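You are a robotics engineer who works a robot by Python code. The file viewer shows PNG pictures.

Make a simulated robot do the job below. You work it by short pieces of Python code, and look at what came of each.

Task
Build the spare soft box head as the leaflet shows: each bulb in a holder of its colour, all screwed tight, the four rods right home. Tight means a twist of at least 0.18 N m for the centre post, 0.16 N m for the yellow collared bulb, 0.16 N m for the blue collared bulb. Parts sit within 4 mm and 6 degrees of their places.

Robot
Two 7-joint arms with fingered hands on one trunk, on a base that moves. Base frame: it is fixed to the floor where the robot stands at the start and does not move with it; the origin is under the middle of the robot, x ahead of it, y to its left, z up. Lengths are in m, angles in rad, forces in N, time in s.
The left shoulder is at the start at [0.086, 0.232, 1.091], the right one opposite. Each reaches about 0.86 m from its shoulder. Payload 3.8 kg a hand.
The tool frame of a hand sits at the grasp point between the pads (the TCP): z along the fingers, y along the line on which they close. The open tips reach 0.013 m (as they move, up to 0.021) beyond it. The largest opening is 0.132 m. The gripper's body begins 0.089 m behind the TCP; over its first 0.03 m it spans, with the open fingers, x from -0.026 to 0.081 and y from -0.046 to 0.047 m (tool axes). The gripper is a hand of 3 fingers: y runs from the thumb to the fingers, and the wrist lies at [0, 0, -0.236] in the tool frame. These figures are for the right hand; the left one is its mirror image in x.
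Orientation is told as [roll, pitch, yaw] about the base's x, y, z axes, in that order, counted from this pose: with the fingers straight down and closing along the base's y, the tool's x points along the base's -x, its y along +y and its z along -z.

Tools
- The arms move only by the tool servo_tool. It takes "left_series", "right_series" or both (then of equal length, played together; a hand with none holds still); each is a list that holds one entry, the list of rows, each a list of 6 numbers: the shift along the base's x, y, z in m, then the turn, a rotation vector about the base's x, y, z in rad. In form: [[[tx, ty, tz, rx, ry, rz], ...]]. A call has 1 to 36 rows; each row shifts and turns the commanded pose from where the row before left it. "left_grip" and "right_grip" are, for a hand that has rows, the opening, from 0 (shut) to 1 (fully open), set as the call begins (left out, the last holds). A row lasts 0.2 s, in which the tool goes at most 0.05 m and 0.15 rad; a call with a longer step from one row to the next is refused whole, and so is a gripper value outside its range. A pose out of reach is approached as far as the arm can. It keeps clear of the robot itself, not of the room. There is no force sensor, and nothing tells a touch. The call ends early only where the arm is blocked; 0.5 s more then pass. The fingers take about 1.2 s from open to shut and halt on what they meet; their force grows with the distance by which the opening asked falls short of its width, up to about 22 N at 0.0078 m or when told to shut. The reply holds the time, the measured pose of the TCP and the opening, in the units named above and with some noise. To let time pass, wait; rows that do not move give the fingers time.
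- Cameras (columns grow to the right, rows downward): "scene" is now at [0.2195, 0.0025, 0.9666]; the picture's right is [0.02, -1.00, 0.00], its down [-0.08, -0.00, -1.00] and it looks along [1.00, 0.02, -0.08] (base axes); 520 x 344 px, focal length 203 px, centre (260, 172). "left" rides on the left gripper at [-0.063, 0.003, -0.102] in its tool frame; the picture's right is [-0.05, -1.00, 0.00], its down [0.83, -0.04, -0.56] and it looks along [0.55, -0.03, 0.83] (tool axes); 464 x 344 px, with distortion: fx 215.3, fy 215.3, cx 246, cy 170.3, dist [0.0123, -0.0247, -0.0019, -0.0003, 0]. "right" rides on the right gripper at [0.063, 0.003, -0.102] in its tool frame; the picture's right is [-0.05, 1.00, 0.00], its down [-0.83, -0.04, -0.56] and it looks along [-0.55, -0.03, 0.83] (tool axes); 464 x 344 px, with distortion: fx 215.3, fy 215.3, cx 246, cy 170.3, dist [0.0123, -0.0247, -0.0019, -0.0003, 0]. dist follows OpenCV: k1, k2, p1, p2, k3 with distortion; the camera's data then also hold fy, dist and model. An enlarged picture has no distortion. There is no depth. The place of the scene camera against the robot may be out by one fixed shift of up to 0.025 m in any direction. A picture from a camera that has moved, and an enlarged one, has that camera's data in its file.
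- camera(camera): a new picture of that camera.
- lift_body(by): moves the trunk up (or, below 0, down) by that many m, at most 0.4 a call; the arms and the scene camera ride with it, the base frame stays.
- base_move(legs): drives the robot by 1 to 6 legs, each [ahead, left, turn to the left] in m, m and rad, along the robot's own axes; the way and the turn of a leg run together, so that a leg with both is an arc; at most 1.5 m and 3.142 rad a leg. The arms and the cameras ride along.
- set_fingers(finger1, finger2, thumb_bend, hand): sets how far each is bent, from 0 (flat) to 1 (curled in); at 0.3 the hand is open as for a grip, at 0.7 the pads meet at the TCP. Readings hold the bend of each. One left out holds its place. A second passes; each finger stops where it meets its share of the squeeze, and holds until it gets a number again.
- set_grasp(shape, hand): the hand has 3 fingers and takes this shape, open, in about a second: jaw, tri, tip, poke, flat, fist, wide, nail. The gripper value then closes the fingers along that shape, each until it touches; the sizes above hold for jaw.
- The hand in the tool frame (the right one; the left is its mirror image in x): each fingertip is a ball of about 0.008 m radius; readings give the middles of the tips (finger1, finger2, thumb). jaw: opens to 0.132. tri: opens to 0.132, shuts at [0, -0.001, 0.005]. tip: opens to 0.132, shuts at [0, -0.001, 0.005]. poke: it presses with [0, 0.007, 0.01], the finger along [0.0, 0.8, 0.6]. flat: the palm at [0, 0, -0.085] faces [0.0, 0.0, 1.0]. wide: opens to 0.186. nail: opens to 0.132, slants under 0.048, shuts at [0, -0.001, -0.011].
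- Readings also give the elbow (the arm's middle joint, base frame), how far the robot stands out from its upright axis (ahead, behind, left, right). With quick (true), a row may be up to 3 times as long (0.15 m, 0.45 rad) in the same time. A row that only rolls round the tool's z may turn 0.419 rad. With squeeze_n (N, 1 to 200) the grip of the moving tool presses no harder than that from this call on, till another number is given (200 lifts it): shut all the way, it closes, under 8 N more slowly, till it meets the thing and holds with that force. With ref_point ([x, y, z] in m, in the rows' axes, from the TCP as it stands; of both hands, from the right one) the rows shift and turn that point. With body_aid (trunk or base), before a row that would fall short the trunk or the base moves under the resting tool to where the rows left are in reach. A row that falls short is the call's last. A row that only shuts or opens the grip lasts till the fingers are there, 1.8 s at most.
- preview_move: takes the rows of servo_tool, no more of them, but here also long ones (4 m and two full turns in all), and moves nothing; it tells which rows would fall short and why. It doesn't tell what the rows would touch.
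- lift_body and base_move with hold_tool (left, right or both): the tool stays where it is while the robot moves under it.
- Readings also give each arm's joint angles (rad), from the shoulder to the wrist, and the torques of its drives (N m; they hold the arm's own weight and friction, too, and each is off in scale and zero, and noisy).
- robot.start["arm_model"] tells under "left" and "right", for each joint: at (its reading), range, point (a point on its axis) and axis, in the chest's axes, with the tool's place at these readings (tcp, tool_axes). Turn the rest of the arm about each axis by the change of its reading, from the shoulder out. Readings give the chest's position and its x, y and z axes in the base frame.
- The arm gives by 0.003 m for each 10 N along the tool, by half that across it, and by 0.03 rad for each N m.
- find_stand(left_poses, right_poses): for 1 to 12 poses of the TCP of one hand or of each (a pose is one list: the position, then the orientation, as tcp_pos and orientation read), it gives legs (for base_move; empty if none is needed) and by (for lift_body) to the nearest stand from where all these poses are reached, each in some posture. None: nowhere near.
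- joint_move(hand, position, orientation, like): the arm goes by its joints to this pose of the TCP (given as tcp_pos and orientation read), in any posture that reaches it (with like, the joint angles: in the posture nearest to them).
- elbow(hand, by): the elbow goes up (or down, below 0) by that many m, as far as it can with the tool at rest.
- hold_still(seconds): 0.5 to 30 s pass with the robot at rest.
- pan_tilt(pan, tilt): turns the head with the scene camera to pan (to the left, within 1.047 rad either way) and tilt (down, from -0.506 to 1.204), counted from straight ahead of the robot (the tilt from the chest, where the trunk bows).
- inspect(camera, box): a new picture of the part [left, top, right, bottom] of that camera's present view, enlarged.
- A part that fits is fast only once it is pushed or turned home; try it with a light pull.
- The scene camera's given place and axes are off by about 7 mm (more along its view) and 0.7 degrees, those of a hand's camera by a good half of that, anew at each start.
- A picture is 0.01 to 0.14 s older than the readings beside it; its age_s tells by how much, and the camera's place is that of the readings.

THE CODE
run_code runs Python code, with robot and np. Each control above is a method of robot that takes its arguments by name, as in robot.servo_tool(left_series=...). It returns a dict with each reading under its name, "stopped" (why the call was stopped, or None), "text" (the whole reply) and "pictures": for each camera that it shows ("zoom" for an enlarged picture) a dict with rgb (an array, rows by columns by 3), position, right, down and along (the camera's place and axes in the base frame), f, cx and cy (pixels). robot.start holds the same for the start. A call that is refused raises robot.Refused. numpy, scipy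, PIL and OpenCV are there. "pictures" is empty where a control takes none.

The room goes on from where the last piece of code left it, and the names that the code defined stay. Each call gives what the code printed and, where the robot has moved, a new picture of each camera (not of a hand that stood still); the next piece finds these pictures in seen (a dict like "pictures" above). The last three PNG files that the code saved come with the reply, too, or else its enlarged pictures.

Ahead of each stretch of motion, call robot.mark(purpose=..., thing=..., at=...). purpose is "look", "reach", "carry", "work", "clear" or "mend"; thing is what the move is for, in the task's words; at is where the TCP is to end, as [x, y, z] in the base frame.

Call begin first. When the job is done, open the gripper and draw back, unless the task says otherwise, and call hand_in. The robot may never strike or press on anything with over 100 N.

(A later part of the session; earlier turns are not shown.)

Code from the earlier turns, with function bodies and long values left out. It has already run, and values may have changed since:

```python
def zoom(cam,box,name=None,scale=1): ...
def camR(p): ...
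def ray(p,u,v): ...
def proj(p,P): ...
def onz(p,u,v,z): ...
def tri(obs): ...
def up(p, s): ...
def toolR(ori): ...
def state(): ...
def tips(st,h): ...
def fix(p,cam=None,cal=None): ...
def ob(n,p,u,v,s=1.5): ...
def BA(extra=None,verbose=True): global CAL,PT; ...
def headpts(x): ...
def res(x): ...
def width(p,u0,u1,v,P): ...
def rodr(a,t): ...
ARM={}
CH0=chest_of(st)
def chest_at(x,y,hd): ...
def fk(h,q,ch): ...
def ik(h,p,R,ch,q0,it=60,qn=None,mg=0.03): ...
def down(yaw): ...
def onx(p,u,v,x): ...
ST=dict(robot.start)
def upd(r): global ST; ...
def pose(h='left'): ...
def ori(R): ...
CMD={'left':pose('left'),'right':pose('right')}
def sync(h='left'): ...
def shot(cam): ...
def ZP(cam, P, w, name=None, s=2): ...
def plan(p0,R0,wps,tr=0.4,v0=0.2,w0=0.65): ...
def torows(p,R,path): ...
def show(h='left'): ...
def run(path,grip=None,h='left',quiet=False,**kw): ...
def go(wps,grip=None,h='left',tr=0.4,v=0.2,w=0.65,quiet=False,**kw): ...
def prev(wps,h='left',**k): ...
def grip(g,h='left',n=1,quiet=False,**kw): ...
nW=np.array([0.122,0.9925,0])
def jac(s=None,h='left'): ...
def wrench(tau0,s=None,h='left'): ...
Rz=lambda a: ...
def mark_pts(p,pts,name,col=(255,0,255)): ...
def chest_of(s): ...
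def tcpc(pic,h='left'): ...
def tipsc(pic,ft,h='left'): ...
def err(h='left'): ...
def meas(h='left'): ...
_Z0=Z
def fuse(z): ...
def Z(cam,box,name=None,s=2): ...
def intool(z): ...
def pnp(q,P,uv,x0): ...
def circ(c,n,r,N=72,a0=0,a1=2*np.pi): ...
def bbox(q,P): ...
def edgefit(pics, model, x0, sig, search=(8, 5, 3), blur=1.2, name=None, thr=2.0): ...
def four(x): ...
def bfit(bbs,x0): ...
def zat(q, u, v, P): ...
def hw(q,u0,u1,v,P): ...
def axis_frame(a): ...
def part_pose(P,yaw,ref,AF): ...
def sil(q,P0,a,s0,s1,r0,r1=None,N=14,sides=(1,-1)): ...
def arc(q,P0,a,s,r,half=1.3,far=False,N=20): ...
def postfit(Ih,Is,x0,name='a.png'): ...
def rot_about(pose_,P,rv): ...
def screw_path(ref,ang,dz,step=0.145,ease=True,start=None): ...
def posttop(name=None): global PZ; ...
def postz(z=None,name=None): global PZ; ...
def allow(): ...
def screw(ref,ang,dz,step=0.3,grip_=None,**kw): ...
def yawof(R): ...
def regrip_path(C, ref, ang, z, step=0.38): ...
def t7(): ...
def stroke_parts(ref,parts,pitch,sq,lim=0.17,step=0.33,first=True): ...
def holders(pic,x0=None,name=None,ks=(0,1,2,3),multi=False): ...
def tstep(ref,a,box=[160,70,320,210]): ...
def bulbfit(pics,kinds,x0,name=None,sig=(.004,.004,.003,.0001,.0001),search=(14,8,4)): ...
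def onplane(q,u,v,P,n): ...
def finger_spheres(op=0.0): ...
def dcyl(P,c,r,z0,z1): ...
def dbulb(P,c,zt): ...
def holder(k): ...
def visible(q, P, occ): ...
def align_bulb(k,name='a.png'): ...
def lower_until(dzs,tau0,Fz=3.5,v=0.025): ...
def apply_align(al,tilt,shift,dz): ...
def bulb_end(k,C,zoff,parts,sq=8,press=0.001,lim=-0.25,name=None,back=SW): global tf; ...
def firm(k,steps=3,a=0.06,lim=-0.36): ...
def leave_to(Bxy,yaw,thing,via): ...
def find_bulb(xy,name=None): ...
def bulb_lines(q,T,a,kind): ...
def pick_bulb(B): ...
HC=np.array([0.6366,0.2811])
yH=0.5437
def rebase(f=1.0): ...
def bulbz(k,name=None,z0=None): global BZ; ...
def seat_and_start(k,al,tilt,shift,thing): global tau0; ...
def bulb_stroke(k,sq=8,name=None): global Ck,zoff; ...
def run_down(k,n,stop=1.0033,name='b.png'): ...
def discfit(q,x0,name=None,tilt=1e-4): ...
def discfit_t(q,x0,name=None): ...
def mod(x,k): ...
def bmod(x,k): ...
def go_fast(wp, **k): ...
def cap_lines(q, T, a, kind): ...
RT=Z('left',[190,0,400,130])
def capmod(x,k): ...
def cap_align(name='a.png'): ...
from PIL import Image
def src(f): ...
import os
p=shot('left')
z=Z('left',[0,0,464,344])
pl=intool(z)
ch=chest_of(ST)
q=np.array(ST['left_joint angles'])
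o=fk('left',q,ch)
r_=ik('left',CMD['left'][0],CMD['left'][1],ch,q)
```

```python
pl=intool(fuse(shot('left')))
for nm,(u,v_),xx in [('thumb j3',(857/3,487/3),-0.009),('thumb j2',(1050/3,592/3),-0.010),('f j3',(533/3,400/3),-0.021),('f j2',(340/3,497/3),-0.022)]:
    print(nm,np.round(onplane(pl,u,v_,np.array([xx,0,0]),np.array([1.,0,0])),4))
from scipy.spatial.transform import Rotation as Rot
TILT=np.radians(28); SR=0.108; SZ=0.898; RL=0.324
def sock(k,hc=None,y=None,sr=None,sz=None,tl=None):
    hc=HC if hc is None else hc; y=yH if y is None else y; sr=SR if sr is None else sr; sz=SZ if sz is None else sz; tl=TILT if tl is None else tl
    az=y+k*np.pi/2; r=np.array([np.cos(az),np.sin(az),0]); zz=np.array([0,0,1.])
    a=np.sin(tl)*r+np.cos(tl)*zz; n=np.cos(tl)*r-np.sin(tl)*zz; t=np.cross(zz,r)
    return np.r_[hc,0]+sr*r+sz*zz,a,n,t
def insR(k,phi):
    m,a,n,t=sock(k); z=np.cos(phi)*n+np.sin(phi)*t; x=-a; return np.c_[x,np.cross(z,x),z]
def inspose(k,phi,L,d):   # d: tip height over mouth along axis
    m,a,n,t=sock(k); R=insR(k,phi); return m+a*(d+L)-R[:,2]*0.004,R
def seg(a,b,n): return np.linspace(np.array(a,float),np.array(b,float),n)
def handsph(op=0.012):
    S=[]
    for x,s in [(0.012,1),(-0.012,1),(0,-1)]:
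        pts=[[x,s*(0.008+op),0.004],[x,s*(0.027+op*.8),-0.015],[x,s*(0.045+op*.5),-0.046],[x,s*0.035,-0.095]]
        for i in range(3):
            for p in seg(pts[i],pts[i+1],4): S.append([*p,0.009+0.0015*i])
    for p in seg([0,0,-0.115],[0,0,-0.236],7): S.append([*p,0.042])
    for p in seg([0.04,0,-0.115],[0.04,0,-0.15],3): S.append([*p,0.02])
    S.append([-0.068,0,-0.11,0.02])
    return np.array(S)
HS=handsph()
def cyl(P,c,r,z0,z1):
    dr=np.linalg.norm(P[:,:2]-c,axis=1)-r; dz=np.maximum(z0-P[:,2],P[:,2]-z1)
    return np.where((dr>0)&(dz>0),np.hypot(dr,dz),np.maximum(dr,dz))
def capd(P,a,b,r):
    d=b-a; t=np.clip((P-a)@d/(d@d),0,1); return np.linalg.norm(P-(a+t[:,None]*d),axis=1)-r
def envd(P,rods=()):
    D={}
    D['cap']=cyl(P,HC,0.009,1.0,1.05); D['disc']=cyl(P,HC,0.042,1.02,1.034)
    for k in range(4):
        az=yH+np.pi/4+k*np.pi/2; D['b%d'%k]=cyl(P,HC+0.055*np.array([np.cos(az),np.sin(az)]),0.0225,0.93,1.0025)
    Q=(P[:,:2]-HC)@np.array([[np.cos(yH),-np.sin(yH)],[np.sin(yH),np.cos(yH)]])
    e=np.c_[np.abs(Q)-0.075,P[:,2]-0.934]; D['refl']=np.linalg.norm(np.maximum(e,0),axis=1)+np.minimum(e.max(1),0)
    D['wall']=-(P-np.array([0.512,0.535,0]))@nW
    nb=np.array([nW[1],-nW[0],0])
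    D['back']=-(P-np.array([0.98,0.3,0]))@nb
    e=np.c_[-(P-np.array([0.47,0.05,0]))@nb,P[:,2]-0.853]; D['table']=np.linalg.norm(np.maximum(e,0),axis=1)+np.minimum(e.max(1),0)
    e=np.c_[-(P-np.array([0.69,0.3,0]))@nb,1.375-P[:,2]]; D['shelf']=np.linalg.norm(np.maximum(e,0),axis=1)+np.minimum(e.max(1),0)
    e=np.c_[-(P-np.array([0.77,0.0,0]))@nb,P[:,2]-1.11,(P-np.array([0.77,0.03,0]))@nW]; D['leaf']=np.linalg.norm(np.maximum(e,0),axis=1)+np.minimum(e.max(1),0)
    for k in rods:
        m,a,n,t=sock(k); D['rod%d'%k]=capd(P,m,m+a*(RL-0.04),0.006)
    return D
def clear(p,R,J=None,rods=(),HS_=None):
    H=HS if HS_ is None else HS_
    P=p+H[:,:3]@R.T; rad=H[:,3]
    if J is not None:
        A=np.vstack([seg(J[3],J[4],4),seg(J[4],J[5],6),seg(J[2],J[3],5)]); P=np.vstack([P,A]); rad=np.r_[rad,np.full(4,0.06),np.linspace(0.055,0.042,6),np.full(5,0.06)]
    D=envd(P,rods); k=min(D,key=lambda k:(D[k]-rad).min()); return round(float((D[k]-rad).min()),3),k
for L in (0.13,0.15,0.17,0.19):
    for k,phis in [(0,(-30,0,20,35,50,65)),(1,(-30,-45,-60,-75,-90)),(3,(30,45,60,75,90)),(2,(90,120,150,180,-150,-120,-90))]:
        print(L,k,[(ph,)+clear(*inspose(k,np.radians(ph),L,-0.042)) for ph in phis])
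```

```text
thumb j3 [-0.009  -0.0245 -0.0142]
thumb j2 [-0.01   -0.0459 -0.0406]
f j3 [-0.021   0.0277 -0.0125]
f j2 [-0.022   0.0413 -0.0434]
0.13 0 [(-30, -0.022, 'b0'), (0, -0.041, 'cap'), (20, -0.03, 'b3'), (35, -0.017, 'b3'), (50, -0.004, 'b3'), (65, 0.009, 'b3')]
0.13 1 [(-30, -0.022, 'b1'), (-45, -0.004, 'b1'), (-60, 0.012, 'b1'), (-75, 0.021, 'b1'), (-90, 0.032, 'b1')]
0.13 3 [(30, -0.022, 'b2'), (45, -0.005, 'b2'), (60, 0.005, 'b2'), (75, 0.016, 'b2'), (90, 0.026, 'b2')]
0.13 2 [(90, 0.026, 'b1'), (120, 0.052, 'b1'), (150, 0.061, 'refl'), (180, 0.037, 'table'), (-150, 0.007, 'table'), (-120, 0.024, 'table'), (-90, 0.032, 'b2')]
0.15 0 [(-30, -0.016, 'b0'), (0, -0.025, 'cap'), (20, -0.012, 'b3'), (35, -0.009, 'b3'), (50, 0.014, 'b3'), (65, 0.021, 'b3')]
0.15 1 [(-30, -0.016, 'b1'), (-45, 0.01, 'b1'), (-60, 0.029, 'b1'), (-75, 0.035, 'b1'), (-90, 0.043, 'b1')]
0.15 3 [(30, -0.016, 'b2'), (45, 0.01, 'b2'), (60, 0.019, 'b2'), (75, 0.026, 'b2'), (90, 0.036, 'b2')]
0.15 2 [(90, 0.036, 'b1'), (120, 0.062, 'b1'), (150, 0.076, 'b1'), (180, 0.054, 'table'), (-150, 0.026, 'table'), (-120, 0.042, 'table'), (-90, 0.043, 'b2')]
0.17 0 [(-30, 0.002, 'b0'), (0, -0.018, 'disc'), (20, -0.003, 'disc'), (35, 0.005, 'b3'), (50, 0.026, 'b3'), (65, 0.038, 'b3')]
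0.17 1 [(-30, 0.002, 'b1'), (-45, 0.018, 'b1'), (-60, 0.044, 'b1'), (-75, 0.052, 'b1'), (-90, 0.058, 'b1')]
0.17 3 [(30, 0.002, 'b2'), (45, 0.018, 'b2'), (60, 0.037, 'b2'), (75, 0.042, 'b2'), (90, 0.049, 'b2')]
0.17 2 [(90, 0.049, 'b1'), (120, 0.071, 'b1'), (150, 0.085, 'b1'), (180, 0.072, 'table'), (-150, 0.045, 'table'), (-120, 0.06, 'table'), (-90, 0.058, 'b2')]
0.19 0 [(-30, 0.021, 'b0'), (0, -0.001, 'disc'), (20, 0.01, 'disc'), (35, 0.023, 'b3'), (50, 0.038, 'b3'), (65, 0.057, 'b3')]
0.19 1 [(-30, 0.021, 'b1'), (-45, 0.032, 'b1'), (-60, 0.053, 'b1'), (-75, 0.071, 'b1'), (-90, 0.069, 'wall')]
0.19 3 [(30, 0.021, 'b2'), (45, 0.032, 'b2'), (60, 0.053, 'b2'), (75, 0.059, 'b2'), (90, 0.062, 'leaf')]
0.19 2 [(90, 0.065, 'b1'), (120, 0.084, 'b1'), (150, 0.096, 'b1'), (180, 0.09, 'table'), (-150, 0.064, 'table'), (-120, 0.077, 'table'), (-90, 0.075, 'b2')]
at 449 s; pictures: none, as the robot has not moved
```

```python
uR=np.array([np.cos(np.radians(83)),np.sin(np.radians(83)),0]); nb=np.array([uR[1],-uR[0],0])
TIPS={1:np.array([0.4935,0.0105,0.8705]),2:np.array([0.519,0.007,0.8705]),3:np.array([0.545,0.004,0.8705]),4:np.array([0.571,0.001,0.8705])}
def pickpose(i,L,beta,back=0.0):
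    z=-np.cos(beta)*np.array([0,0,1.])-np.sin(beta)*nb; R=np.c_[uR,np.cross(z,uR),z]
    return TIPS[i]-L*uR-z*(0.004+back),R
rng=np.array(ARM['left']['rng'])
from scipy.spatial.transform import Slerp
def interp(a,b,n):
    s=Slerp([0,1],Rot.from_matrix([a[1],b[1]])); return [(a[0]+(b[0]-a[0])*t,s(t).as_matrix()) for t in np.linspace(0,1,n+1)[1:]]
def track(poses,ch,q,n=8):
    out=[]
    for a,b in zip(poses[:-1],poses[1:]):
        for P in interp(a,b,n):
            q,e,J=ik('left',P[0],P[1],ch,q)
        out.append((q.copy(),e,J))
    return out
def mg(q): 
    m=np.minimum(q-rng[:,0],rng[:,1]-q); return m.min(),m.argmin()+1
q0=np.array(ST['left_joint angles'])
x0,y0,h0=ST['robot x, y, heading']
for (dx,dy,dh) in [(0,0,0),(-0.1,0,0),(-0.18,0,0),(-0.12,-0.08,0),(-0.12,0,0.25),(-0.1,-0.1,0.3)]:
    ch=chest_at(x0+dx,y0+dy,h0+dh); print('stand',dx,dy,dh)
    st=(CMD['left'][0]+[dx,dy,0.05],CMD['left'][1])
    for k,ph,L,i in [(0,45,0.19,4),(1,-55,0.17,3),(3,65,0.17,2),(2,130,0.16,1),(2,180,0.16,1),(2,-140,0.16,1)]:
        pk=pickpose(i,L,np.radians(22 if i>1 else 0)); up_=(pk[0]+[0,0,0.2],pk[1])
        o=track([st,up_,pk,up_,inspose(k,np.radians(ph),L,0.08),inspose(k,np.radians(ph),L,-0.04)],ch,q0)
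        print('  ',k,ph,'pick',np.round(o[1][0],2),'%.3f'%o[1][1],'ins',np.round(o[-1][0],2),'%.3f %.3f'%(o[-2][1],o[-1][1]),'elb',np.round(o[-1][2][3],2),clear(*inspose(k,np.radians(ph),L,-0.04),o[-1][2]))
```

```text
stand 0 0 0
   0 45 pick [-0.86  2.51  1.29  1.72 -0.9   1.37 -2.01] 0.032 ins [-0.37  2.16  0.4   1.32 -2.17  1.6   0.02] 0.000 0.000 elb [0.47 0.22 1.19] (0.033, 'b3')
   1 -55 pick [-0.98  2.53  1.44  1.77 -0.96  1.44 -1.93] 0.000 ins [-0.73  2.54 -0.77  2.48 -2.83  1.68 -2.97] 0.272 0.228 elb [0.52 0.15 1.19] (0.036, 'b1')
   3 65 pick [-0.75  2.53  1.17  1.88 -0.85  1.3  -1.94] 0.000 ins [ 0.08  1.    0.78  2.48 -2.82  1.36 -1.14] 0.000 0.015 elb [0.33 0.31 0.91] (0.04, 'b2')
   2 130 pick [-0.32  2.53  0.87  2.31 -1.15  1.   -1.54] 0.000 ins [ 0.85  0.27  2.32  2.37 -1.28  1.98 -2.54] 0.052 0.000 elb [0.39 0.05 0.77] (0.023, 'table')
   2 180 pick [-0.32  2.53  0.87  2.31 -1.15  1.   -1.54] 0.000 ins [ 1.42  0.6   2.3   2.28 -2.01  1.98 -2.93] 0.418 0.194 elb [0.55 0.03 0.91] (-0.001, 'table')
   2 -140 pick [-0.32  2.53  0.87  2.31 -1.15  1.   -1.54] 0.000 ins [-1.12  2.54  0.19  2.48 -1.61  1.95 -2.97] 0.294 0.271 elb [0.54 0.14 1.11] (0.027, 'table')
stand -0.1 0 0
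   0 45 pick [-1.12  2.52  1.94  1.45 -1.21  1.66 -2.1 ] 0.145 ins [-1.12  2.47  1.09  0.51 -2.14  1.36 -0.3 ] 0.063 0.012 elb [0.44 0.13 1.13] (0.033, 'b3')
   1 -55 pick [-1.05  2.54  1.48  1.46 -1.    1.54 -2.18] 0.028 ins [-0.9   2.54 -1.05  2.31 -2.83  1.68 -2.97] 0.285 0.287 elb [0.42 0.15 1.17] (0.036, 'b1')
   3 65 pick [-1.03  2.51  1.46  1.55 -0.98  1.51 -2.12] 0.022 ins [ 0.    1.45  0.58  2.11 -2.83  1.13 -0.74] 0.000 0.014 elb [0.29 0.32 1.03] (0.04, 'b2')
   2 130 pick [-0.46  2.51  0.88  1.98 -1.11  1.08 -1.87] 0.000 ins [ 1.05  0.31  2.11  2.27 -1.64  1.96 -2.76] 0.048 0.000 elb [0.35 0.02 0.8 ] (0.058, 'table')
   2 180 pick [-0.46  2.51  0.88  1.98 -1.11  1.08 -1.87] 0.000 ins [ 1.48  0.24  2.54  2.33 -1.72  1.71 -2.97] 0.169 0.109 elb [ 0.4  -0.08  0.88] (-0.004, 'table')
   2 -140 pick [-0.46  2.51  0.88  1.98 -1.11  1.08 -1.87] 0.000 ins [-1.11  2.54 -0.02  2.47 -1.85  1.98 -2.96] 0.416 0.324 elb [0.44 0.14 1.12] (0.027, 'table')
stand -0.18 0 0
   0 45 pick [-1.12  2.49  1.53  1.3  -1.04  1.48 -2.34] 0.104 ins [-0.88  2.48  0.56  0.53 -1.72  1.12 -0.36] 0.129 0.090 elb [0.35 0.13 1.16] (0.033, 'b3')
   1 -55 pick [-1.12  2.52  1.54  1.27 -1.05  1.56 -2.33] 0.071 ins [-1.12  2.54 -0.93  0.6  -2.83 -0.32 -2.97] 0.464 0.241 elb [0.35 0.16 1.13] (0.036, 'b1')
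   3 65 pick [-1.12  2.53  1.76  1.34 -1.16  1.64 -2.24] 0.088 ins [ 0.32  1.74  0.06  1.8  -2.83  0.92 -0.46] 0.000 0.010 elb [0.26 0.29 1.11] (0.04, 'b2')
   2 130 pick [ 2.29  1.35 -1.87  1.83 -1.28  1.27 -1.96] 0.000 ins [ 2.04  2.45 -1.63  2.42 -2.83  0.67 -0.37] 0.205 0.216 elb [0.11 0.33 1.16] (0.073, 'b1')
   2 180 pick [ 2.29  1.35 -1.87  1.83 -1.28  1.27 -1.96] 0.000 ins [-0.12  2.54 -0.07  2.26 -2.41  1.82  1.22] 0.169 0.160 elb [0.29 0.14 1.27] (0.065, 'table')
   2 -140 pick [ 2.29  1.35 -1.87  1.83 -1.28  1.27 -1.96] 0.000 ins [ 2.06  0.62 -2.54  2.48 -1.14  1.98 -2.97] 0.298 0.307 elb [ 0.39 -0.08  1.08] (0.027, 'table')
stand -0.12 -0.08 0
   0 45 pick [-1.12  2.53  1.53  1.26 -1.05  1.66 -2.36] 0.013 ins [-0.8   2.41  0.24  0.4  -1.35  1.04 -0.6 ] 0.094 0.089 elb [0.4  0.08 1.17] (0.033, 'b3')
   1 -55 pick [-0.9   2.51  1.18  1.35 -0.88  1.55 -2.41] 0.000 ins [-1.12  2.54 -0.93  0.79 -2.83 -0.1  -2.97] 0.194 0.232 elb [0.41 0.08 1.13] (0.021, 'disc')
   3 65 pick [-0.65  2.52  0.83  1.51 -0.73  1.41 -2.44] 0.000 ins [ 0.    1.26  0.69  1.95 -2.82  0.91 -1.  ] 0.000 0.000 elb [0.24 0.25 0.98] (0.04, 'b2')
   2 130 pick [-0.1   2.45  0.37  2.05 -0.99  0.95 -2.13] 0.000 ins [ 1.25  2.31 -2.28  1.97 -1.6  -1.72 -1.77] 0.248 0.000 elb [0.21 0.22 1.22] (0.073, 'b1')
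   2 180 pick [-0.1   2.45  0.37  2.05 -0.99  0.95 -2.13] 0.000 ins [-0.64  2.54 -0.56  2.37 -2.62  1.98  2.16] 0.176 0.162 elb [0.39 0.06 1.2 ] (0.065, 'table')
   2 -140 pick [-0.1   2.45  0.37  2.05 -0.99  0.95 -2.13] 0.000 ins [-1.12  2.54  0.34  2.48 -1.23  1.98 -2.93] 0.365 0.354 elb [0.42 0.05 1.11] (0.027, 'table')
stand -0.12 0 0.25
   0 45 pick [-1.06  2.54  1.58  1.55 -1.08  1.36 -2.17] 0.170 ins [-0.83  2.54  0.93  0.88 -2.12  1.28 -0.2 ] 0.140 0.101 elb [0.33 0.21 1.18] (0.033, 'b3')
   1 -55 pick [-0.86  2.53  1.54  1.53 -1.09  1.38 -2.19] 0.187 ins [-1.12  2.54 -0.61  2.48 -2.83  1.98 -2.97] 0.512 0.403 elb [0.32 0.26 1.12] (0.036, 'b1')
   3 65 pick [-1.11  2.52  1.66  1.49 -1.12  1.47 -2.06] 0.176 ins [-0.45  2.38  0.59  1.8  -2.83  0.9   0.11] 0.000 0.010 elb [0.29 0.25 1.22] (0.04, 'b2')
   2 130 pick [-0.75  2.53  1.27  1.8  -1.25  1.17 -1.91] 0.105 ins [-0.21  0.81  0.61  2.2  -2.83 -0.18 -1.22] 0.009 0.000 elb [-0.01  0.34  0.9 ] (0.073, 'b1')
   2 180 pick [-0.75  2.53  1.27  1.8  -1.25  1.17 -1.91] 0.105 ins [ 0.05  2.54  0.33  2.38 -2.25  1.78  0.87] 0.178 0.210 elb [0.24 0.22 1.3 ] (0.065, 'table')
   2 -140 pick [-0.75  2.53  1.27  1.8  -1.25  1.17 -1.91] 0.105 ins [-0.55  2.53 -0.33  2.48 -2.22  1.98 -2.82] 0.482 0.492 elb [0.3  0.23 1.21] (0.027, 'table')
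stand -0.1 -0.1 0.3
   0 45 pick [-1.12  2.52  1.68  1.37 -1.15  1.56 -2.23] 0.162 ins [-1.12  2.53  1.35  0.72 -2.41  1.24 -0.28] 0.158 0.087 elb [0.34 0.13 1.13] (0.033, 'b3')
   1 -55 pick [-1.12  2.52  1.65  1.43 -1.13  1.58 -2.26] 0.123 ins [-1.12  2.54 -0.77  0.61 -2.83  0.24 -2.97] 0.255 0.317 elb [0.31 0.18 1.13] (0.036, 'b1')
   3 65 pick [-1.11  2.53  1.63  1.51 -1.11  1.57 -2.23] 0.094 ins [-0.93  2.08  1.22  1.72 -2.8   0.71 -0.32] 0.000 0.024 elb [0.24 0.23 1.16] (0.04, 'b2')
   2 130 pick [-1.1   2.53  1.68  1.85 -1.4   1.43 -2.03] 0.012 ins [ 0.28  0.43  1.08  1.98 -1.21  0.91 -2.97] 0.000 0.000 elb [0.08 0.13 0.78] (0.073, 'b1')
   2 180 pick [-1.1   2.53  1.68  1.85 -1.4   1.43 -2.03] 0.012 ins [ 0.5  -0.12  0.82  2.31 -2.79  0.15 -2.02] 0.064 0.000 elb [ 0.1  -0.06  0.74] (0.065, 'table')
   2 -140 pick [-1.1   2.53  1.68  1.85 -1.4   1.43 -2.03] 0.012 ins [-1.04  2.53 -0.05  2.48 -2.26  1.98 -2.83] 0.455 0.445 elb [0.33 0.16 1.13] (0.027, 'table')
at 449 s; pictures: none, as the robot has not moved
```

```python
def pv(poses,h='left',start=None,n=3):
    p,R=start or CMD[h]; rows=[]
    for P,Q in poses:
        for (a,b) in interp((p,R),(P,Q),n):
            rows.append([float(x) for x in np.r_[a-p,Rot.from_matrix(b@R.T).as_rotvec()]]); p,R=a,b
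    r=robot.preview_move(**{h+'_series':[rows]}); return r
for k,ph,L,i in [(0,45,0.19,4),(1,-55,0.17,3),(3,65,0.17,2),(2,130,0.16,1),(2,180,0.16,1),(2,-110,0.16,1)]:
    pk=pickpose(i,L,np.radians(22 if i>1 else 0)); up_=(pk[0]+[0,0,0.2],pk[1])
    r=pv([(CMD['left'][0]+[0,0,0.04],CMD['left'][1]),up_,pk,up_,inspose(k,np.radians(ph),L,0.08),inspose(k,np.radians(ph),L,-0.04)])
    print(k,ph,r['text']);print()
print(r.keys())
```

```text
0 45 left hand would fall short: row 6, 7, 8, 9, 10, 11, 12 (row 6: joint 2 at its end (1 is at the shoulder); short by 0.019 m and 0.052 rad; another posture of the arm reaches the last pose; with body_aid the robot looks for a place from which the rows are in reach)
left fingertips at the last pose, as now bent (base frame): [[0.782, 0.379, 1.045], [0.773, 0.373, 1.024], [0.801, 0.369, 1.026]]

1 -55 left hand would fall short: row 13, 14, 15, 16, 17, 18 (row 13: joint 2, 6 at its end (1 is at the shoulder); short by 0.101 m and 0.471 rad; another posture of the arm reaches the last pose; with body_aid the robot looks for a place from which the rows are in reach)
left fingertips at the last pose, as now bent (base frame): [[0.535, 0.434, 1.018], [0.541, 0.424, 0.997], [0.56, 0.421, 1.018]]

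3 65 left hand would fall short: row 18 (row 18: joint 5 at its end (1 is at the shoulder); short by 0.028 m and 0.0 rad; another posture of the arm reaches the last pose; with body_aid the robot looks for a place from which the rows are in reach)
left fingertips at the last pose, as now bent (base frame): [[0.725, 0.143, 1.028], [0.72, 0.152, 1.007], [0.724, 0.124, 1.007]]

2 130 left hand would fall short: row 13, 14, 15, 16, 17, 18 (row 13: joint 2, 4 at its end (1 is at the shoulder); short by 0.021 m and 0.14 rad; another posture of the arm reaches the last pose; with body_aid the robot looks for a place from which the rows are in reach)
left fingertips at the last pose, as now bent (base frame): [[0.493, 0.204, 1.019], [0.503, 0.209, 0.997], [0.492, 0.183, 0.999]]

2 180 left hand would fall short: row 13, 14, 15, 16, 17, 18 (row 13: joint 4 at its end (1 is at the shoulder); short by 0.029 m and 0.244 rad; the last pose is in reach with the trunk moved by 0.05 m; with body_aid the robot looks for a place from which the rows are in reach)
left fingertips at the last pose, as now bent (base frame): [[0.484, 0.203, 1.014], [0.494, 0.209, 0.993], [0.502, 0.184, 1.004]]

2 -110 left hand would fall short: row 14, 15, 16, 17, 18 (row 14: joint 1, 6 at its end (1 is at the shoulder); short by 0.093 m and 0.768 rad; another posture of the arm reaches the last pose; with body_aid the robot looks for a place from which the rows are in reach)
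left fingertips at the last pose, as now bent (base frame): [[0.48, 0.191, 1.009], [0.49, 0.197, 0.988], [0.508, 0.198, 1.01]]

dict_keys(['stopped', 'text', 'left hand would fall short', 'left fingertips at the last pose, as now bent (base frame)', 'pictures'])
at 449 s; pictures: scene
```

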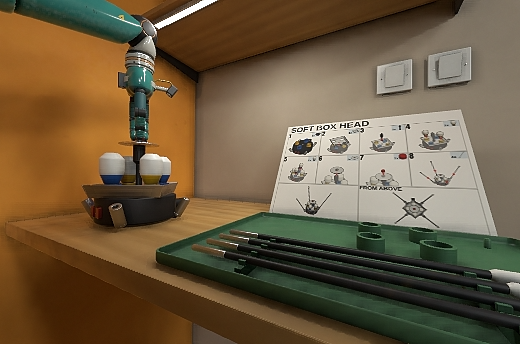

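```python
def rotv(w,th):
    w=np.asarray(w,float); th=np.asarray(th,float)
    return Rot.from_rotvec(w*th[...,None]).as_matrix()
def sp1(w,u,v):
    u_=u-np.sum(u*w,-1,keepdims=True)*w; v_=v-np.sum(v*w,-1,keepdims=True)*w
    return np.arctan2(np.sum(np.cross(u_,v_)*w,-1),np.sum(u_*v_,-1))
def sp2(w1,w2,u,v):
    c=w1@w2; a=(c*(u@w2)-v@w1)/(c*c-1); b=(c*(v@w1)-u@w2)/(c*c-1); x=np.cross(w1,w2)
    g2=(np.sum(u*u,-1)-a*a-b*b-2*a*b*c)/(x@x); ok=g2>=0; g=np.sqrt(np.maximum(g2,0)); out=[]
    for s in (1,-1):
        z=a[:,None]*w1+b[:,None]*w2+s*g[:,None]*x
        out.append((sp1(w1,z,v),sp1(w2,u,z),ok))
    return out
wrap=lambda a:(a+np.pi)%(2*np.pi)-np.pi
def allik(h,p,R,ch,n=90):
    A=ARM[h]; pt=np.array(A['pt']); ax=np.array(A['ax']); ax=ax/np.linalg.norm(ax,axis=1)[:,None]; at=np.array(A['at']); rg=np.array(A['rng'])
    pc=ch[1].T@(p-ch[0]); Rc=ch[1].T@R; R0=np.array(A['R']); W0=pt[5]; wt=R0.T@(W0-np.array(A['tcp']))
    W=pc+Rc@wt
    q1=np.linspace(rg[0,0],rg[0,1],n); R1=rotv(ax[0],q1-at[0])
    V=np.einsum('nji,j->ni',R1,W-pt[0])+pt[0]-pt[1]
    d2=np.sum(V*V,1); u=W0-pt[3]; v=pt[1]-pt[3]; w=ax[3]
    u_=u-(u@w)*w; v_=v-(v@w)*w; dp=d2-((u-v)@w)**2; th0=sp1(w,u,v)
    c=(u_@u_+v_@v_-dp)/(2*np.linalg.norm(u_)*np.linalg.norm(v_)); ok0=np.abs(c)<=1; sols=[]
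    for s in (1,-1):
        t4=wrap(th0+s*np.arccos(np.clip(c,-1,1))); q4=wrap(at[3]+t4); ok=ok0&(q4>rg[3,0])&(q4<rg[3,1])
        if not ok.any(): continue
        R4=rotv(w,t4); U=R4@u+pt[3]-pt[1]
        for t2,t3,o2 in sp2(ax[1],ax[2],U,V):
            R14=R1@rotv(ax[1],t2)@rotv(ax[2],t3)@R4
            M=np.transpose(R14,(0,2,1))@Rc@R0.T
            for t5,t6,o3 in sp2(ax[4],ax[5],np.tile(ax[6],(n,1)),M@ax[6]):
                M7=np.transpose(rotv(ax[4],t5)@rotv(ax[5],t6),(0,2,1))@M
                t7_=Rot.from_matrix(M7).as_rotvec()@ax[6]
                Q=np.c_[q1,wrap(at[1]+t2-1)+1,wrap(at[2]+t3),q4,wrap(at[4]+t5),wrap(at[5]+t6),wrap(at[6]+t7_)]
                E=np.einsum('nij,nj->ni',R1,np.einsum('nij,j->ni',rotv(ax[1],t2)@rotv(ax[2],t3),pt[3]-pt[1])+pt[1]-pt[0])+pt[0]
                m=np.minimum(Q-rg[:,0],rg[:,1]-Q).min(1); k=ok&o2&o3&(m>0)
                sols.append(np.c_[Q,m,E@ch[1].T+ch[0]][k])
    return np.vstack(sols) if sols else np.zeros((0,11))
ch=chest_of(ST)
S_=allik('left',*CMD['left'],ch); print(len(S_)); print(np.round(S_[::4],2))
print(fk('left',S_[0,:7],ch)[0],CMD['left'][0])
```

```text
122
[[ 0.75  2.56 -0.91  1.45  2.56 -1.37  0.75  0.    0.34  0.21  1.31]
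 [ 0.93  2.48 -0.9   1.46  2.39 -1.46  0.86  0.08  0.34  0.24  1.29]
 [ 1.12  2.41 -0.92  1.46  2.24 -1.55  0.95  0.15  0.33  0.27  1.27]
 [ 1.3   2.36 -0.96  1.47  2.13 -1.63  1.01  0.21  0.34  0.28  1.25]
 [ 1.49  2.31 -1.03  1.48  2.03 -1.71  1.05  0.26  0.34  0.29  1.22]
 [ 1.67  2.27 -1.11  1.49  1.94 -1.78  1.09  0.22  0.34  0.3   1.21]
 [ 1.86  2.25 -1.21  1.49  1.87 -1.85  1.11  0.16  0.35  0.31  1.19]
 [ 2.04  2.23 -1.31  1.49  1.8  -1.91  1.13  0.1   0.36  0.31  1.17]
 [ 2.23  2.22 -1.42  1.5   1.73 -1.97  1.14  0.04  0.36  0.31  1.16]
 [ 0.79  2.54 -0.91  1.45 -0.63  1.39 -2.36  0.03  0.34  0.22  1.31]
 [ 0.98  2.46 -0.9   1.46 -0.79  1.48 -2.26  0.1   0.33  0.25  1.29]
 [ 1.16  2.4  -0.93  1.47 -0.93  1.57 -2.18  0.17  0.33  0.27  1.26]
 [ 1.35  2.34 -0.98  1.47 -1.04  1.65 -2.12  0.22  0.34  0.29  1.24]
 [ 1.53  2.3  -1.05  1.48 -1.14  1.73 -2.08  0.27  0.34  0.3   1.22]
 [ 1.72  2.27 -1.13  1.49 -1.22  1.8  -2.05  0.21  0.35  0.3   1.2 ]
 [ 1.9   2.24 -1.23  1.49 -1.29  1.86 -2.03  0.14  0.35  0.31  1.19]
 [ 2.09  2.23 -1.34  1.5  -1.36  1.92 -2.01  0.08  0.36  0.31  1.17]
 [ 2.27  2.22 -1.45  1.5  -1.42  1.98 -2.    0.03  0.36  0.31  1.16]
 [-1.01  1.63  1.78  1.41  1.76 -1.93  1.16  0.07  0.36  0.32  1.17]
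 [-0.83  1.64  1.67  1.41  1.71 -1.99  1.17  0.02  0.37  0.32  1.15]
 [ 2.23  0.8   1.42  1.5  -1.82 -1.88 -0.54  0.13  0.57  0.    1.18]
 [ 2.41  0.79  1.53  1.5  -1.99 -1.7  -0.48  0.31  0.55 -0.01  1.23]
 [ 2.6   0.79  1.65  1.5  -2.16 -1.53 -0.39  0.37  0.53 -0.    1.27]
 [ 2.78  0.81  1.76  1.5  -2.35 -1.39 -0.27  0.19  0.5   0.01  1.31]
 [-1.11  1.62  1.84  1.41 -1.36  1.9  -1.98  0.05  0.36  0.32  1.18]
 [-0.92  1.64  1.73  1.41 -1.41  1.96 -1.97  0.05  0.36  0.32  1.16]
 [ 2.13  0.82  1.36  1.5   1.4   1.97  2.58  0.04  0.58  0.01  1.16]
 [ 2.32  0.79  1.48  1.5   1.24  1.79  2.63  0.22  0.56 -0.    1.21]
 [ 2.5   0.78  1.59  1.5   1.07  1.61  2.7   0.3   0.54 -0.01  1.25]
 [ 2.69  0.8   1.7   1.5   0.89  1.46  2.81  0.19  0.51  0.    1.29]
 [ 2.87  0.83  1.81  1.5   0.68  1.33  2.94  0.06  0.48  0.02  1.33]]
[0.6354 0.2803 1.0466] [0.6355 0.2801 1.0467]
at 449 s; pictures: none, as the robot has not moved
```

```python
import time
def best(h,P,ch,stand,n=40,fam=None):
    S=allik(h,P[0],P[1],ch,n)
    if len(S)==0: return -1,None
    lat_=(S[:,8]-stand[0])*(-np.sin(stand[2]))+(S[:,9]-stand[1])*np.cos(stand[2])
    k=(lat_*(1 if h=='left' else -1)>0.17)&(S[:,0]>0.3)
    if fam is not None: k&=fam(S)
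    if not k.any(): return -1,None
    S=S[k]; i=S[:,7].argmax(); return S[i,7],S[i]
CAND={0:[(35,0.2),(45,0.19),(60,0.18)],1:[(-45,0.19),(-60,0.17),(-75,0.17),(-90,0.17)],3:[(45,0.19),(60,0.17),(75,0.17),(90,0.17)],2:[(70,.17),(90,.17),(120,0.17),(150,0.17),(180,0.17)]}
t0=time.time(); res=[]
for x in (-0.15,-0.05,0.05):
  for y in (-0.3,-0.18,-0.06):
    for hd in (-0.75,-0.45,-0.15,0.15):
        ch=chest_at(x,y,hd); st=(x,y,hd); row=[]
        row.append(min(best('left',pickpose(4,0.19,np.radians(20)),ch,st)[0],best('left',pickpose(2,0.17,np.radians(20)),ch,st)[0]))
        phs=[]
        for k in (0,1,3,2):
            ms=[min(best('left',inspose(k,np.radians(ph),L,d),ch,st)[0] for d in (0.03,-0.04)) for ph,L in CAND[k]]
            row.append(max(ms)); phs.append(CAND[k][int(np.argmax(ms))][0])
        res.append((min(row),st,np.round(row,2),phs))
print(time.time()-t0)
for r in sorted(res,key=lambda r:-r[0])[:36]: print(r[1:])
```

```text
7.3759074211120605
((0.05, -0.18, -0.15), array([0.59, 0.7 , 0.41, 0.48, 0.43]), [35, -45, 45, 90])
((0.05, -0.3, -0.45), array([0.39, 0.56, 0.68, 0.6 , 0.25]), [35, -45, 45, 120])
((0.05, -0.06, -0.15), array([0.41, 0.59, 0.25, 0.35, 0.39]), [35, -45, 45, 70])
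((0.05, -0.18, -0.45), array([0.52, 1.01, 0.32, 0.31, 0.18]), [35, -45, 45, 120])
((-0.05, -0.06, -0.75), array([0.55, 0.75, 0.36, 0.42, 0.16]), [35, -45, 90, 90])
((0.05, -0.06, -0.45), array([0.61, 0.79, 0.09, 0.25, 0.14]), [45, -45, 90, 70])
((0.05, -0.06, -0.75), array([0.49, 0.96, 0.06, 0.06, 0.04]), [45, -45, 90, 90])
((0.05, -0.3, -0.75), array([0.22, 0.57, 0.78, 0.42, 0.03]), [35, -45, 60, 180])
((0.05, -0.18, -0.75), array([0.32, 1.03, 0.38, 0.3 , 0.  ]), [45, -45, 45, 150])
((-0.15, -0.3, -0.75), array([ 0.4 , -1.  ,  0.74,  1.  ,  0.58]), [35, -45, 60, 150])
((-0.15, -0.3, -0.45), array([ 0.31, -1.  ,  1.11,  1.18,  0.71]), [35, -90, 60, 120])
((-0.15, -0.3, -0.15), array([-1.  , -1.  ,  1.18,  1.02,  0.84]), [35, -90, 60, 120])
((-0.15, -0.3, 0.15), array([-1.  , -1.  ,  0.96,  0.4 ,  0.99]), [35, -90, 75, 120])
((-0.15, -0.18, -0.75), array([ 0.39, -1.  ,  0.95,  0.89,  0.57]), [35, -45, 45, 120])
((-0.15, -0.18, -0.45), array([-1.  , -1.  ,  1.02,  1.05,  0.51]), [35, -45, 45, 120])
((-0.15, -0.18, -0.15), array([-1.  , -1.  ,  0.85,  1.15,  0.7 ]), [35, -90, 60, 90])
((-0.15, -0.18, 0.15), array([-1.  , -1.  ,  0.82,  0.6 ,  0.76]), [35, -90, 60, 120])
((-0.15, -0.06, -0.75), array([ 0.33, -1.  ,  0.73,  0.82,  0.31]), [35, -45, 45, 90])
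((-0.15, -0.06, -0.45), array([-1.  , -1.  ,  0.79,  0.96,  0.62]), [35, -45, 45, 90])
((-0.15, -0.06, -0.15), array([-1.  , -1.  ,  0.67,  1.07,  0.74]), [35, -45, 45, 90])
((-0.15, -0.06, 0.15), array([-1.  , -1.  ,  0.7 ,  0.49,  0.79]), [35, -90, 60, 90])
((-0.05, -0.3, -0.75), array([ 0.52, -1.  ,  0.73,  0.7 ,  0.31]), [35, -45, 60, 150])
((-0.05, -0.3, -0.45), array([ 0.47, -1.  ,  0.97,  0.95,  0.49]), [35, -45, 45, 120])
((-0.05, -0.3, -0.15), array([ 0.4 , -1.  ,  0.97,  1.02,  0.7 ]), [35, -45, 45, 120])
((-0.05, -0.3, 0.15), array([-1.  , -1.  ,  1.05,  1.17,  0.8 ]), [35, -90, 60, 120])
((-0.05, -0.18, -0.75), array([ 0.51, -1.  ,  0.65,  0.57,  0.34]), [35, -45, 45, 120])
((-0.05, -0.18, -0.45), array([ 0.49, -1.  ,  0.63,  0.68,  0.3 ]), [35, -45, 45, 120])
((-0.05, -0.18, -0.15), array([ 0.33, -1.  ,  0.75,  0.84,  0.6 ]), [35, -45, 45, 90])
((-0.05, -0.18, 0.15), array([-1.  , -1.  ,  0.69,  1.14,  0.73]), [35, -75, 45, 90])
((-0.05, -0.06, -0.45), array([ 0.44, -1.  ,  0.43,  0.62,  0.33]), [35, -45, 90, 90])
((-0.05, -0.06, -0.15), array([-1.  , -1.  ,  0.51,  0.75,  0.58]), [35, -45, 45, 70])
((-0.05, -0.06, 0.15), array([-1.  , -1.  ,  0.5 ,  1.05,  0.57]), [35, -75, 45, 90])
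((0.05, -0.3, -0.15), array([ 0.59, -1.  ,  0.7 ,  0.7 ,  0.53]), [35, -45, 45, 120])
((0.05, -0.3, 0.15), array([ 0.49, -1.  ,  0.75,  0.88,  0.57]), [35, -45, 45, 120])
((0.05, -0.18, 0.15), array([-1.  , -1.  ,  0.54,  0.67,  0.59]), [35, -45, 45, 90])
((0.05, -0.06, 0.15), array([-1.  , -1.  ,  0.28,  0.62,  0.53]), [35, -60, 45, 70])
at 449 s; pictures: none, as the robot has not moved
```

```python
def dense(poses,ds=0.04,da=0.14):
    out=[poses[0]]
    for a,b in zip(poses[:-1],poses[1:]):
        n=max(1,int(np.ceil(max(np.linalg.norm(b[0]-a[0])/ds,Rot.from_matrix(b[1]@a[1].T).magnitude()/da)))); out+=interp(a,b,n)
    return out
def dp(h,poses,ch,q0=None,step=0.4,n=70,fam0=None):
    prevS=None; hist=[]
    for P in poses:
        S=allik(h,P[0],P[1],ch,n)
        if len(S)==0: return -1,len(hist),None
        if prevS is None:
            val=S[:,7].copy(); cost=np.zeros(len(S))
            if q0 is not None: val[np.abs(S[:,:7]-q0).max(1)>0.3]=-9
            if fam0 is not None: val[~fam0(S)]=-9
            bp=None
        else:
            D=np.abs(S[:,None,:7]-prevS[None,:,:7]); ok=(D.max(2)<step)&(pval[None,:]>-1)
            v=np.minimum(pval[None,:],S[:,7][:,None]); c=pcost[None,:]+(D**2).sum(2)+0.002/(S[:,7][:,None]+0.02)**1.5
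            sc=np.where(ok,-c,-1e9); bp=sc.argmax(1); ii=np.arange(len(S))
            val=np.where(ok.any(1),v[ii,bp],-9); cost=c[ii,bp]
        if val.max()<-1: return -1,len(hist),None
        hist.append((S,bp)); prevS,pval,pcost=S,val,cost
    i=np.where(pval>-1,pcost,1e9).argmin(); m=pval[i]; Q=[]
    for S,bp in hist[::-1]:
        Q.append(S[i]); i=bp[i] if bp is not None else 0
    return m,pcost.min() if False else float(np.where(pval>-1,pcost,1e9).min()),np.array(Q[::-1])
famL=lambda S:(S[:,0]>0.3)&(S[:,2]<0)&(S[:,5]>0)&(S[:,6]<0)
def rodpath(k,ph,L,i,beta=20):
    pk=pickpose(i,L,np.radians(beta if i>1 else 0)); up_=(pk[0]+[0,0,0.12],pk[1])
    return [pk,up_,inspose(k,np.radians(ph),L,0.06),inspose(k,np.radians(ph),L,-0.04)]
for st in [(0.05,-0.18,-0.15),(0.05,-0.2,-0.25),(0.08,-0.2,-0.1)]:
    ch=chest_at(*st); print('stand',st)
    for k,i in [(0,4),(1,3),(3,2),(2,1)]:
        for ph,L in CAND[k]:
            m,c,Q=dp('left',dense(rodpath(k,ph,L,i)),ch,fam0=famL)
            print('  ',k,ph,'m %.2f c %.2f'%(m,c),None if Q is None else (np.round(Q[0,:7],1),np.round(Q[-1,:7],1),np.round(Q[-1,8:],2),'min|j6| %.2f'%np.abs(Q[:,5]).min()))
```

```text
stand (0.05, -0.18, -0.15)
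   0 35 m -1.00 c 24.00 None
   0 45 m -1.00 c 25.00 None
   0 60 m -1.00 c 7.00 None
   1 -45 m -1.00 c 9.00 None
   1 -60 m -1.00 c 9.00 None
   1 -75 m -1.00 c 9.00 None
   1 -90 m 0.11 c 1.95 (array([ 2. ,  0.9, -1.3,  1.6, -1.2,  1.7, -2. ]), array([ 0.6,  0.4,  1.3,  2.3, -2.7,  1.1, -1.3]), array([0.25, 0.15, 0.77]), 'min|j6| 1.11')
   3 45 m 0.24 c 0.76 (array([ 2.2,  0.9, -1.6,  1.6, -1. ,  1.5, -2. ]), array([ 2.1,  2. , -1.7,  2.1, -2.6,  0.5, -0.5]), array([0.26, 0.34, 1.16]), 'min|j6| 0.53')
   3 60 m 0.03 c 1.18 (array([ 2. ,  0.9, -1.4,  1.7, -1.1,  1.6, -1.9]), array([ 0.6,  1.5, -0.1,  2.2, -2.8,  1.1, -0.7]), array([0.29, 0.34, 1.04]), 'min|j6| 1.06')
   3 75 m -1.00 c 22.00 None
   3 90 m 0.03 c 1.28 (array([ 2.3,  0.9, -1.7,  1.7, -1. ,  1.4, -2. ]), array([ 2.5,  1.2, -2.5,  2.1, -2.8,  1.7,  0.4]), array([0.42, 0.19, 1.23]), 'min|j6| 1.32')
   2 70 m 0.11 c 1.54 (array([ 1.8,  1. , -1.1,  2.1, -1.5,  1.7, -1.6]), array([ 0.5,  0.9,  1. ,  1.6, -0.9,  1.9, -2.9]), array([0.24, 0.3 , 0.87]), 'min|j6| 1.67')
   2 90 m -1.00 c 12.00 None
   2 120 m -1.00 c 9.00 None
   2 150 m -1.00 c 8.00 None
   2 180 m -1.00 c 8.00 None
stand (0.05, -0.2, -0.25)
   0 35 m 0.29 c 1.02 (array([ 2.2,  1. , -1.7,  1.6, -1. ,  1.5, -2.1]), array([ 2.2,  1.5, -1.9,  1.2, -2.4,  1.4, -0.2]), array([0.42, 0.22, 1.17]), 'min|j6| 1.29')
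   0 45 m -1.00 c 25.00 None
   0 60 m -1.00 c 7.00 None
   1 -45 m -1.00 c 9.00 None
   1 -60 m -1.00 c 9.00 None
   1 -75 m -1.00 c 9.00 None
   1 -90 m 0.12 c 1.97 (array([ 1.9,  1.1, -1.3,  1.7, -1.2,  1.7, -1.9]), array([ 0.5,  0.4,  1.4,  2.2, -2.6,  1.1, -1.3]), array([0.25, 0.15, 0.77]), 'min|j6| 1.08')
   3 45 m 0.36 c 0.68 (array([ 2.3,  1.1, -1.9,  1.8, -0.9,  1.3, -2. ]), array([ 2.5,  2.2, -2.1,  2.1, -2.5,  0.5, -0.9]), array([0.25, 0.32, 1.13]), 'min|j6| 0.52')
   3 60 m 0.10 c 1.20 (array([ 1.9,  1.1, -1.3,  1.8, -1.2,  1.6, -1.9]), array([ 0.4,  1.1,  0.5,  2.2, -2.8,  1.2, -1.2]), array([0.29, 0.28, 0.92]), 'min|j6| 1.16')
   3 75 m -1.00 c 21.00 None
   3 90 m -1.00 c 23.00 None
   2 70 m 0.07 c 1.89 (array([ 1.7,  1.1, -1. ,  2.2, -1.5,  1.7, -1.5]), array([ 0.3,  0.9,  1.2,  1.6, -0.9,  1.9, -2.9]), array([0.24, 0.28, 0.88]), 'min|j6| 1.69')
   2 90 m 0.13 c 1.73 (array([ 1.8,  1.2, -1.1,  2.2, -1.5,  1.6, -1.5]), array([ 0.3,  0.6,  1.4,  1.8, -1. ,  1.8, -2.8]), array([0.22, 0.23, 0.82]), 'min|j6| 1.64')
   2 120 m -1.00 c 8.00 None
   2 150 m -1.00 c 7.00 None
   2 180 m -1.00 c 7.00 None
stand (0.08, -0.2, -0.1)
   0 35 m 0.33 c 0.96 (array([ 2.3,  0.8, -1.7,  1.5, -0.9,  1.5, -2.1]), array([ 2.3,  1.4, -2. ,  1.2, -2.3,  1.4, -0.1]), array([0.43, 0.23, 1.18]), 'min|j6| 1.31')
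   0 45 m -1.00 c 25.00 None
   0 60 m -1.00 c 7.00 None
   1 -45 m -1.00 c 9.00 None
   1 -60 m -1.00 c 9.00 None
   1 -75 m -1.00 c 9.00 None
   1 -90 m 0.13 c 1.85 (array([ 2. ,  0.9, -1.3,  1.7, -1.2,  1.7, -1.9]), array([ 0.6,  0.4,  1.3,  2.3, -2.6,  1.1, -1.4]), array([0.26, 0.15, 0.77]), 'min|j6| 1.13')
   3 45 m 0.25 c 0.76 (array([ 2.3,  0.9, -1.7,  1.8, -1. ,  1.4, -2. ]), array([ 2.3,  2. , -1.9,  2.2, -2.6,  0.5, -0.6]), array([0.26, 0.33, 1.16]), 'min|j6| 0.50')
   3 60 m 0.02 c 1.26 (array([ 2. ,  0.9, -1.4,  1.8, -1.1,  1.6, -1.9]), array([ 0.6,  1.6, -0.1,  2.2, -2.8,  1. , -0.6]), array([0.29, 0.34, 1.07]), 'min|j6| 1.00')
   3 75 m -1.00 c 21.00 None
   3 90 m -1.00 c 24.00 None
   2 70 m 0.09 c 1.58 (array([ 1.8,  1. , -1.1,  2.2, -1.5,  1.7, -1.5]), array([ 0.5,  0.9,  1. ,  1.6, -0.9,  1.9, -2.9]), array([0.24, 0.29, 0.87]), 'min|j6| 1.68')
   2 90 m 0.10 c 1.61 (array([ 1.8,  1. , -1.1,  2.2, -1.5,  1.7, -1.5]), array([ 0.5,  0.6,  1.2,  1.9, -1. ,  1.8, -2.8]), array([0.22, 0.23, 0.81]), 'min|j6| 1.66')
   2 120 m -1.00 c 8.00 None
   2 150 m -1.00 c 7.00 None
   2 180 m -1.00 c 7.00 None
at 449 s; pictures: none, as the robot has not moved
```

```python
famL2=lambda S:(S[:,0]>0.3)&(S[:,2]<0)&(S[:,5]<0)
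for st in [(0.083,-0.157,-0.446),(0.05,-0.2,-0.25),(0.03,-0.22,-0.446)]:
    ch=chest_at(*st); print('stand',st)
    for k,i in [(0,4),(1,3),(3,2),(2,1)]:
        for ph,L in CAND[k]:
            m,c,Q=dp('left',dense(rodpath(k,ph,L,i)),ch,fam0=famL2)
            print('  ',k,ph,'m %.2f c %.2f'%(m,c),None if Q is None else (np.round(Q[0,:7],1),np.round(Q[-1,:7],1),np.round(Q[-1,8:],2),'min|j6| %.2f'%np.abs(Q[:,5]).min()))
print(robot.start['arm_model']['right'])
```

```text
stand (0.083, -0.157, -0.446)
   0 35 m 0.02 c 1.34 (array([ 2.2,  1.2, -1.7,  1.8,  2.2, -1.4,  1.3]), array([ 2.9,  2. , -2.5,  1.5,  0.6, -1.6,  3. ]), array([0.44, 0.28, 1.16]), 'min|j6| 1.39')
   0 45 m 0.08 c 1.45 (array([ 2.1,  1.2, -1.6,  1.8,  2.1, -1.5,  1.3]), array([ 1. ,  1.8, -0.6,  1.4,  0.5, -1.8,  2.9]), array([0.47, 0.26, 1.12]), 'min|j6| 1.46')
   0 60 m -1.00 c 9.00 None
   1 -45 m -1.00 c 10.00 None
   1 -60 m -1.00 c 10.00 None
   1 -75 m -1.00 c 11.00 None
   1 -90 m -1.00 c 11.00 None
   3 45 m 0.02 c 1.20 (array([ 2.1,  1.3, -1.6,  2. ,  2.1, -1.4,  1.4]), array([ 2. ,  2.5, -1.7,  2.4,  0.6, -0.5,  2.5]), array([0.26, 0.33, 1.16]), 'min|j6| 0.51')
   3 60 m 0.05 c 1.68 (array([ 1.7,  1.3, -1. ,  2.1,  2. , -1.7,  1.5]), array([-0.1,  1.1,  0.8,  2.5,  0.4, -1.2,  2.1]), array([0.32, 0.33, 0.94]), 'min|j6| 1.23')
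   3 75 m 0.05 c 2.11 (array([ 1.7,  1.3, -1.1,  2.1,  2. , -1.6,  1.5]), array([-0.4,  1.6,  0.7,  2.5,  0. , -1.5,  2.8]), array([0.37, 0.33, 1.09]), 'min|j6| 1.53')
   3 90 m 0.02 c 3.39 (array([ 1.8,  1.3, -1.2,  2.1,  2. , -1.6,  1.5]), array([ 0.3,  1.7, -0.1,  2.4, -0. , -1.9,  2.9]), array([0.44, 0.29, 1.1 ]), 'min|j6| 1.57')
   2 70 m -1.00 c 6.00 None
   2 90 m -1.00 c 6.00 None
   2 120 m -1.00 c 6.00 None
   2 150 m -1.00 c 6.00 None
   2 180 m -1.00 c 6.00 None
stand (0.05, -0.2, -0.25)
   0 35 m 0.11 c 1.08 (array([ 2.2,  1. , -1.7,  1.6,  2.2, -1.5,  1.1]), array([ 2. ,  1.6, -1.6,  1.2,  0.7, -1.5,  2.9]), array([0.42, 0.23, 1.15]), 'min|j6| 1.31')
   0 45 m -1.00 c 25.00 None
   0 60 m -1.00 c 8.00 None
   1 -45 m -1.00 c 10.00 None
   1 -60 m -1.00 c 11.00 None
   1 -75 m -1.00 c 11.00 None
   1 -90 m 0.12 c 1.97 (array([ 1.9,  1.1, -1.3,  1.7,  2. , -1.7,  1.2]), array([ 0.5,  0.4,  1.4,  2.2,  0.6, -1.1,  1.8]), array([0.25, 0.15, 0.77]), 'min|j6| 1.08')
   3 45 m 0.36 c 0.68 (array([ 2.3,  1.1, -1.9,  1.8,  2.2, -1.3,  1.1]), array([ 2.5,  2.2, -2.1,  2.1,  0.7, -0.5,  2.3]), array([0.25, 0.32, 1.13]), 'min|j6| 0.52')
   3 60 m 0.20 c 0.91 (array([ 2.3,  1.1, -1.9,  1.8,  2.2, -1.3,  1.1]), array([ 2.5,  2.1, -2.3,  2.2,  0.1, -0.9,  2.8]), array([0.27, 0.31, 1.13]), 'min|j6| 0.88')
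   3 75 m 0.19 c 1.12 (array([ 2. ,  1.1, -1.4,  1.8,  2. , -1.6,  1.3]), array([ 0.5,  1.6, -0.1,  2.2,  0.1, -1.4,  2.7]), array([0.32, 0.31, 1.07]), 'min|j6| 1.30')
   3 90 m 0.18 c 1.01 (array([ 2. ,  1.1, -1.4,  1.8,  2. , -1.6,  1.3]), array([ 1.1,  1.6, -0.7,  2.2, -0.1, -1.7,  2.8]), array([0.38, 0.27, 1.06]), 'min|j6| 1.56')
   2 70 m 0.09 c 1.82 (array([ 1.7,  1.1, -1. ,  2.2,  1.6, -1.7,  1.6]), array([ 0.1,  1. ,  1.1,  1.5,  2.4, -1.8,  0.1]), array([0.2 , 0.3 , 0.91]), 'min|j6| 1.69')
   2 90 m 0.13 c 1.72 (array([ 1.8,  1.2, -1.1,  2.2,  1.7, -1.6,  1.6]), array([ 0.3,  0.7,  1.4,  1.8,  2.2, -1.7,  0.3]), array([0.2 , 0.24, 0.82]), 'min|j6| 1.64')
   2 120 m -1.00 c 8.00 None
   2 150 m -1.00 c 7.00 None
   2 180 m -1.00 c 7.00 None
stand (0.03, -0.22, -0.446)
   0 35 m 0.12 c 1.16 (array([ 2.1,  1.3, -1.7,  1.7,  2.1, -1.5,  1.1]), array([ 1.9,  1.8, -1.6,  1.2,  0.7, -1.4,  2.9]), array([0.42, 0.19, 1.15]), 'min|j6| 1.22')
   0 45 m -1.00 c 25.00 None
   0 60 m -1.00 c 8.00 None
   1 -45 m -1.00 c 9.00 None
   1 -60 m -1.00 c 9.00 None
   1 -75 m -1.00 c 9.00 None
   1 -90 m -1.00 c 11.00 None
   3 45 m 0.06 c 0.81 (array([ 2.2,  1.4, -1.8,  2. ,  2.1, -1.4,  1.2]), array([ 2.3,  2.5, -1.9,  2.1,  0.9, -0.4,  2. ]), array([0.23, 0.27, 1.12]), 'min|j6| 0.41')
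   3 60 m 0.09 c 1.00 (array([ 2.3,  1.5, -1.9,  2. ,  2.1, -1.4,  1.1]), array([ 2.3,  2.5, -2. ,  2.2,  0.2, -0.7,  2.6]), array([0.24, 0.27, 1.11]), 'min|j6| 0.72')
   3 75 m 0.18 c 0.98 (array([ 2.3,  1.5, -1.9,  2. ,  2.1, -1.4,  1.1]), array([ 2.5,  2.4, -2.3,  2.3, -0. , -1.2,  2.8]), array([0.28, 0.27, 1.09]), 'min|j6| 1.16')
   3 90 m 0.12 c 1.63 (array([ 1.7,  1.5, -1.2,  2. ,  2. , -1.6,  1.2]), array([ 0.2,  1.3,  0.3,  2.2, -0.2, -1.5,  2.5]), array([0.34, 0.24, 0.97]), 'min|j6| 1.55')
   2 70 m -1.00 c 8.00 None
   2 90 m -1.00 c 8.00 None
   2 120 m -1.00 c 7.00 None
   2 150 m -1.00 c 7.00 None
   2 180 m -1.00 c 7.00 None
{'at': [2.57611, 1.12591, -1.08402, 1.77727, 2.32513, -2.0101, -0.08727], 'range': [[-1.15192, 2.96706], [-0.40143, 2.56563], [-2.56563, 2.56563], [0.03491, 2.51327], [-2.86234, 2.86234], [-2.00713, 2.00713], [-3.00197, 3.00197]], 'point': [[0.02, -0.1739, 0.0], [0.0309, -0.2318, 0.0359], [0.0661, -0.2834, 0.1098], [0.1467, -0.3798, 0.2996], [0.1454, -0.3045, 0.365], [0.1211, -0.1222, 0.4495], [0.1459, -0.1221, 0.4004]], 'axis': [[0.0, -0.9553, 0.2955], [0.8443, -0.1583, -0.5119], [0.3633, -0.5332, 0.7641], [-0.9305, -0.2488, 0.2688], [-0.1203, 0.9008, 0.4173], [0.8893, -0.089, 0.4486], [0.4505, 0.0017, -0.8928]], 'slides': [False, False, False, False, False, False, False], 'tcp': [0.2276, -0.1218, 0.2385], 'tool_axes': [[-0.8928, 0.0019, -0.4505], [0.0009, 1.0, 0.0024], [0.4505, 0.0017, -0.8928]]}
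at 449 s; pictures: none, as the robot has not moved
```

```python
F1=lambda S:(S[:,0]>0.2)&(S[:,2]<0.9)&(S[:,5]>0.35)&(S[:,4]<0.5)&(S[:,9]>0.92)
def bestF(P,ch,fam=F1,n=50,h='left'):
    S=allik(h,P[0],P[1],ch,n)
    if len(S)==0: return -1,None
    S=S[fam(S)]
    if len(S)==0: return -1,None
    m=np.minimum(S[:,7],(S[:,3]-0.35)); i=m.argmax(); return m[i],S[i]
CAND={0:[(25,0.21),(35,0.2),(45,0.19),(60,0.18)],1:[(-30,0.2),(-45,0.19),(-60,0.17),(-75,0.17),(-90,0.17),(-105,0.17),(-120,0.17)],3:[(30,0.2),(45,0.19),(60,0.17),(75,0.17),(90,0.17)],2:[(45,0.19),(60,.17),(75,.17),(90,.17),(105,.17),(120,0.17),(150,0.17),(180,0.17)]}
t0=time.time(); res=[]
for x in (-0.12,-0.05,0.02,0.083):
  for y in (-0.36,-0.26,-0.157,-0.06):
    for hd in (-0.7,-0.446,-0.2,0.05):
        ch=chest_at(x,y,hd); st=(x,y,hd); row=[]
        row.append(min(bestF(pickpose(4,0.19,np.radians(18)),ch)[0],bestF(pickpose(2,0.17,np.radians(18)),ch)[0]))
        phs=[]
        for k in (0,1,3,2):
            ms=[min(bestF(inspose(k,np.radians(ph),L,d),ch)[0] for d in (0.03,-0.04)) for ph,L in CAND[k]]
            row.append(max(ms)); phs.append(CAND[k][int(np.argmax(ms))][0])
        res.append((st,np.round(row,2),phs))
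print(time.time()-t0)
for r in res:
    if r[1][0]>0.1: print(r)
```

```text
23.579102754592896
at 449 s; pictures: none, as the robot has not moved
```

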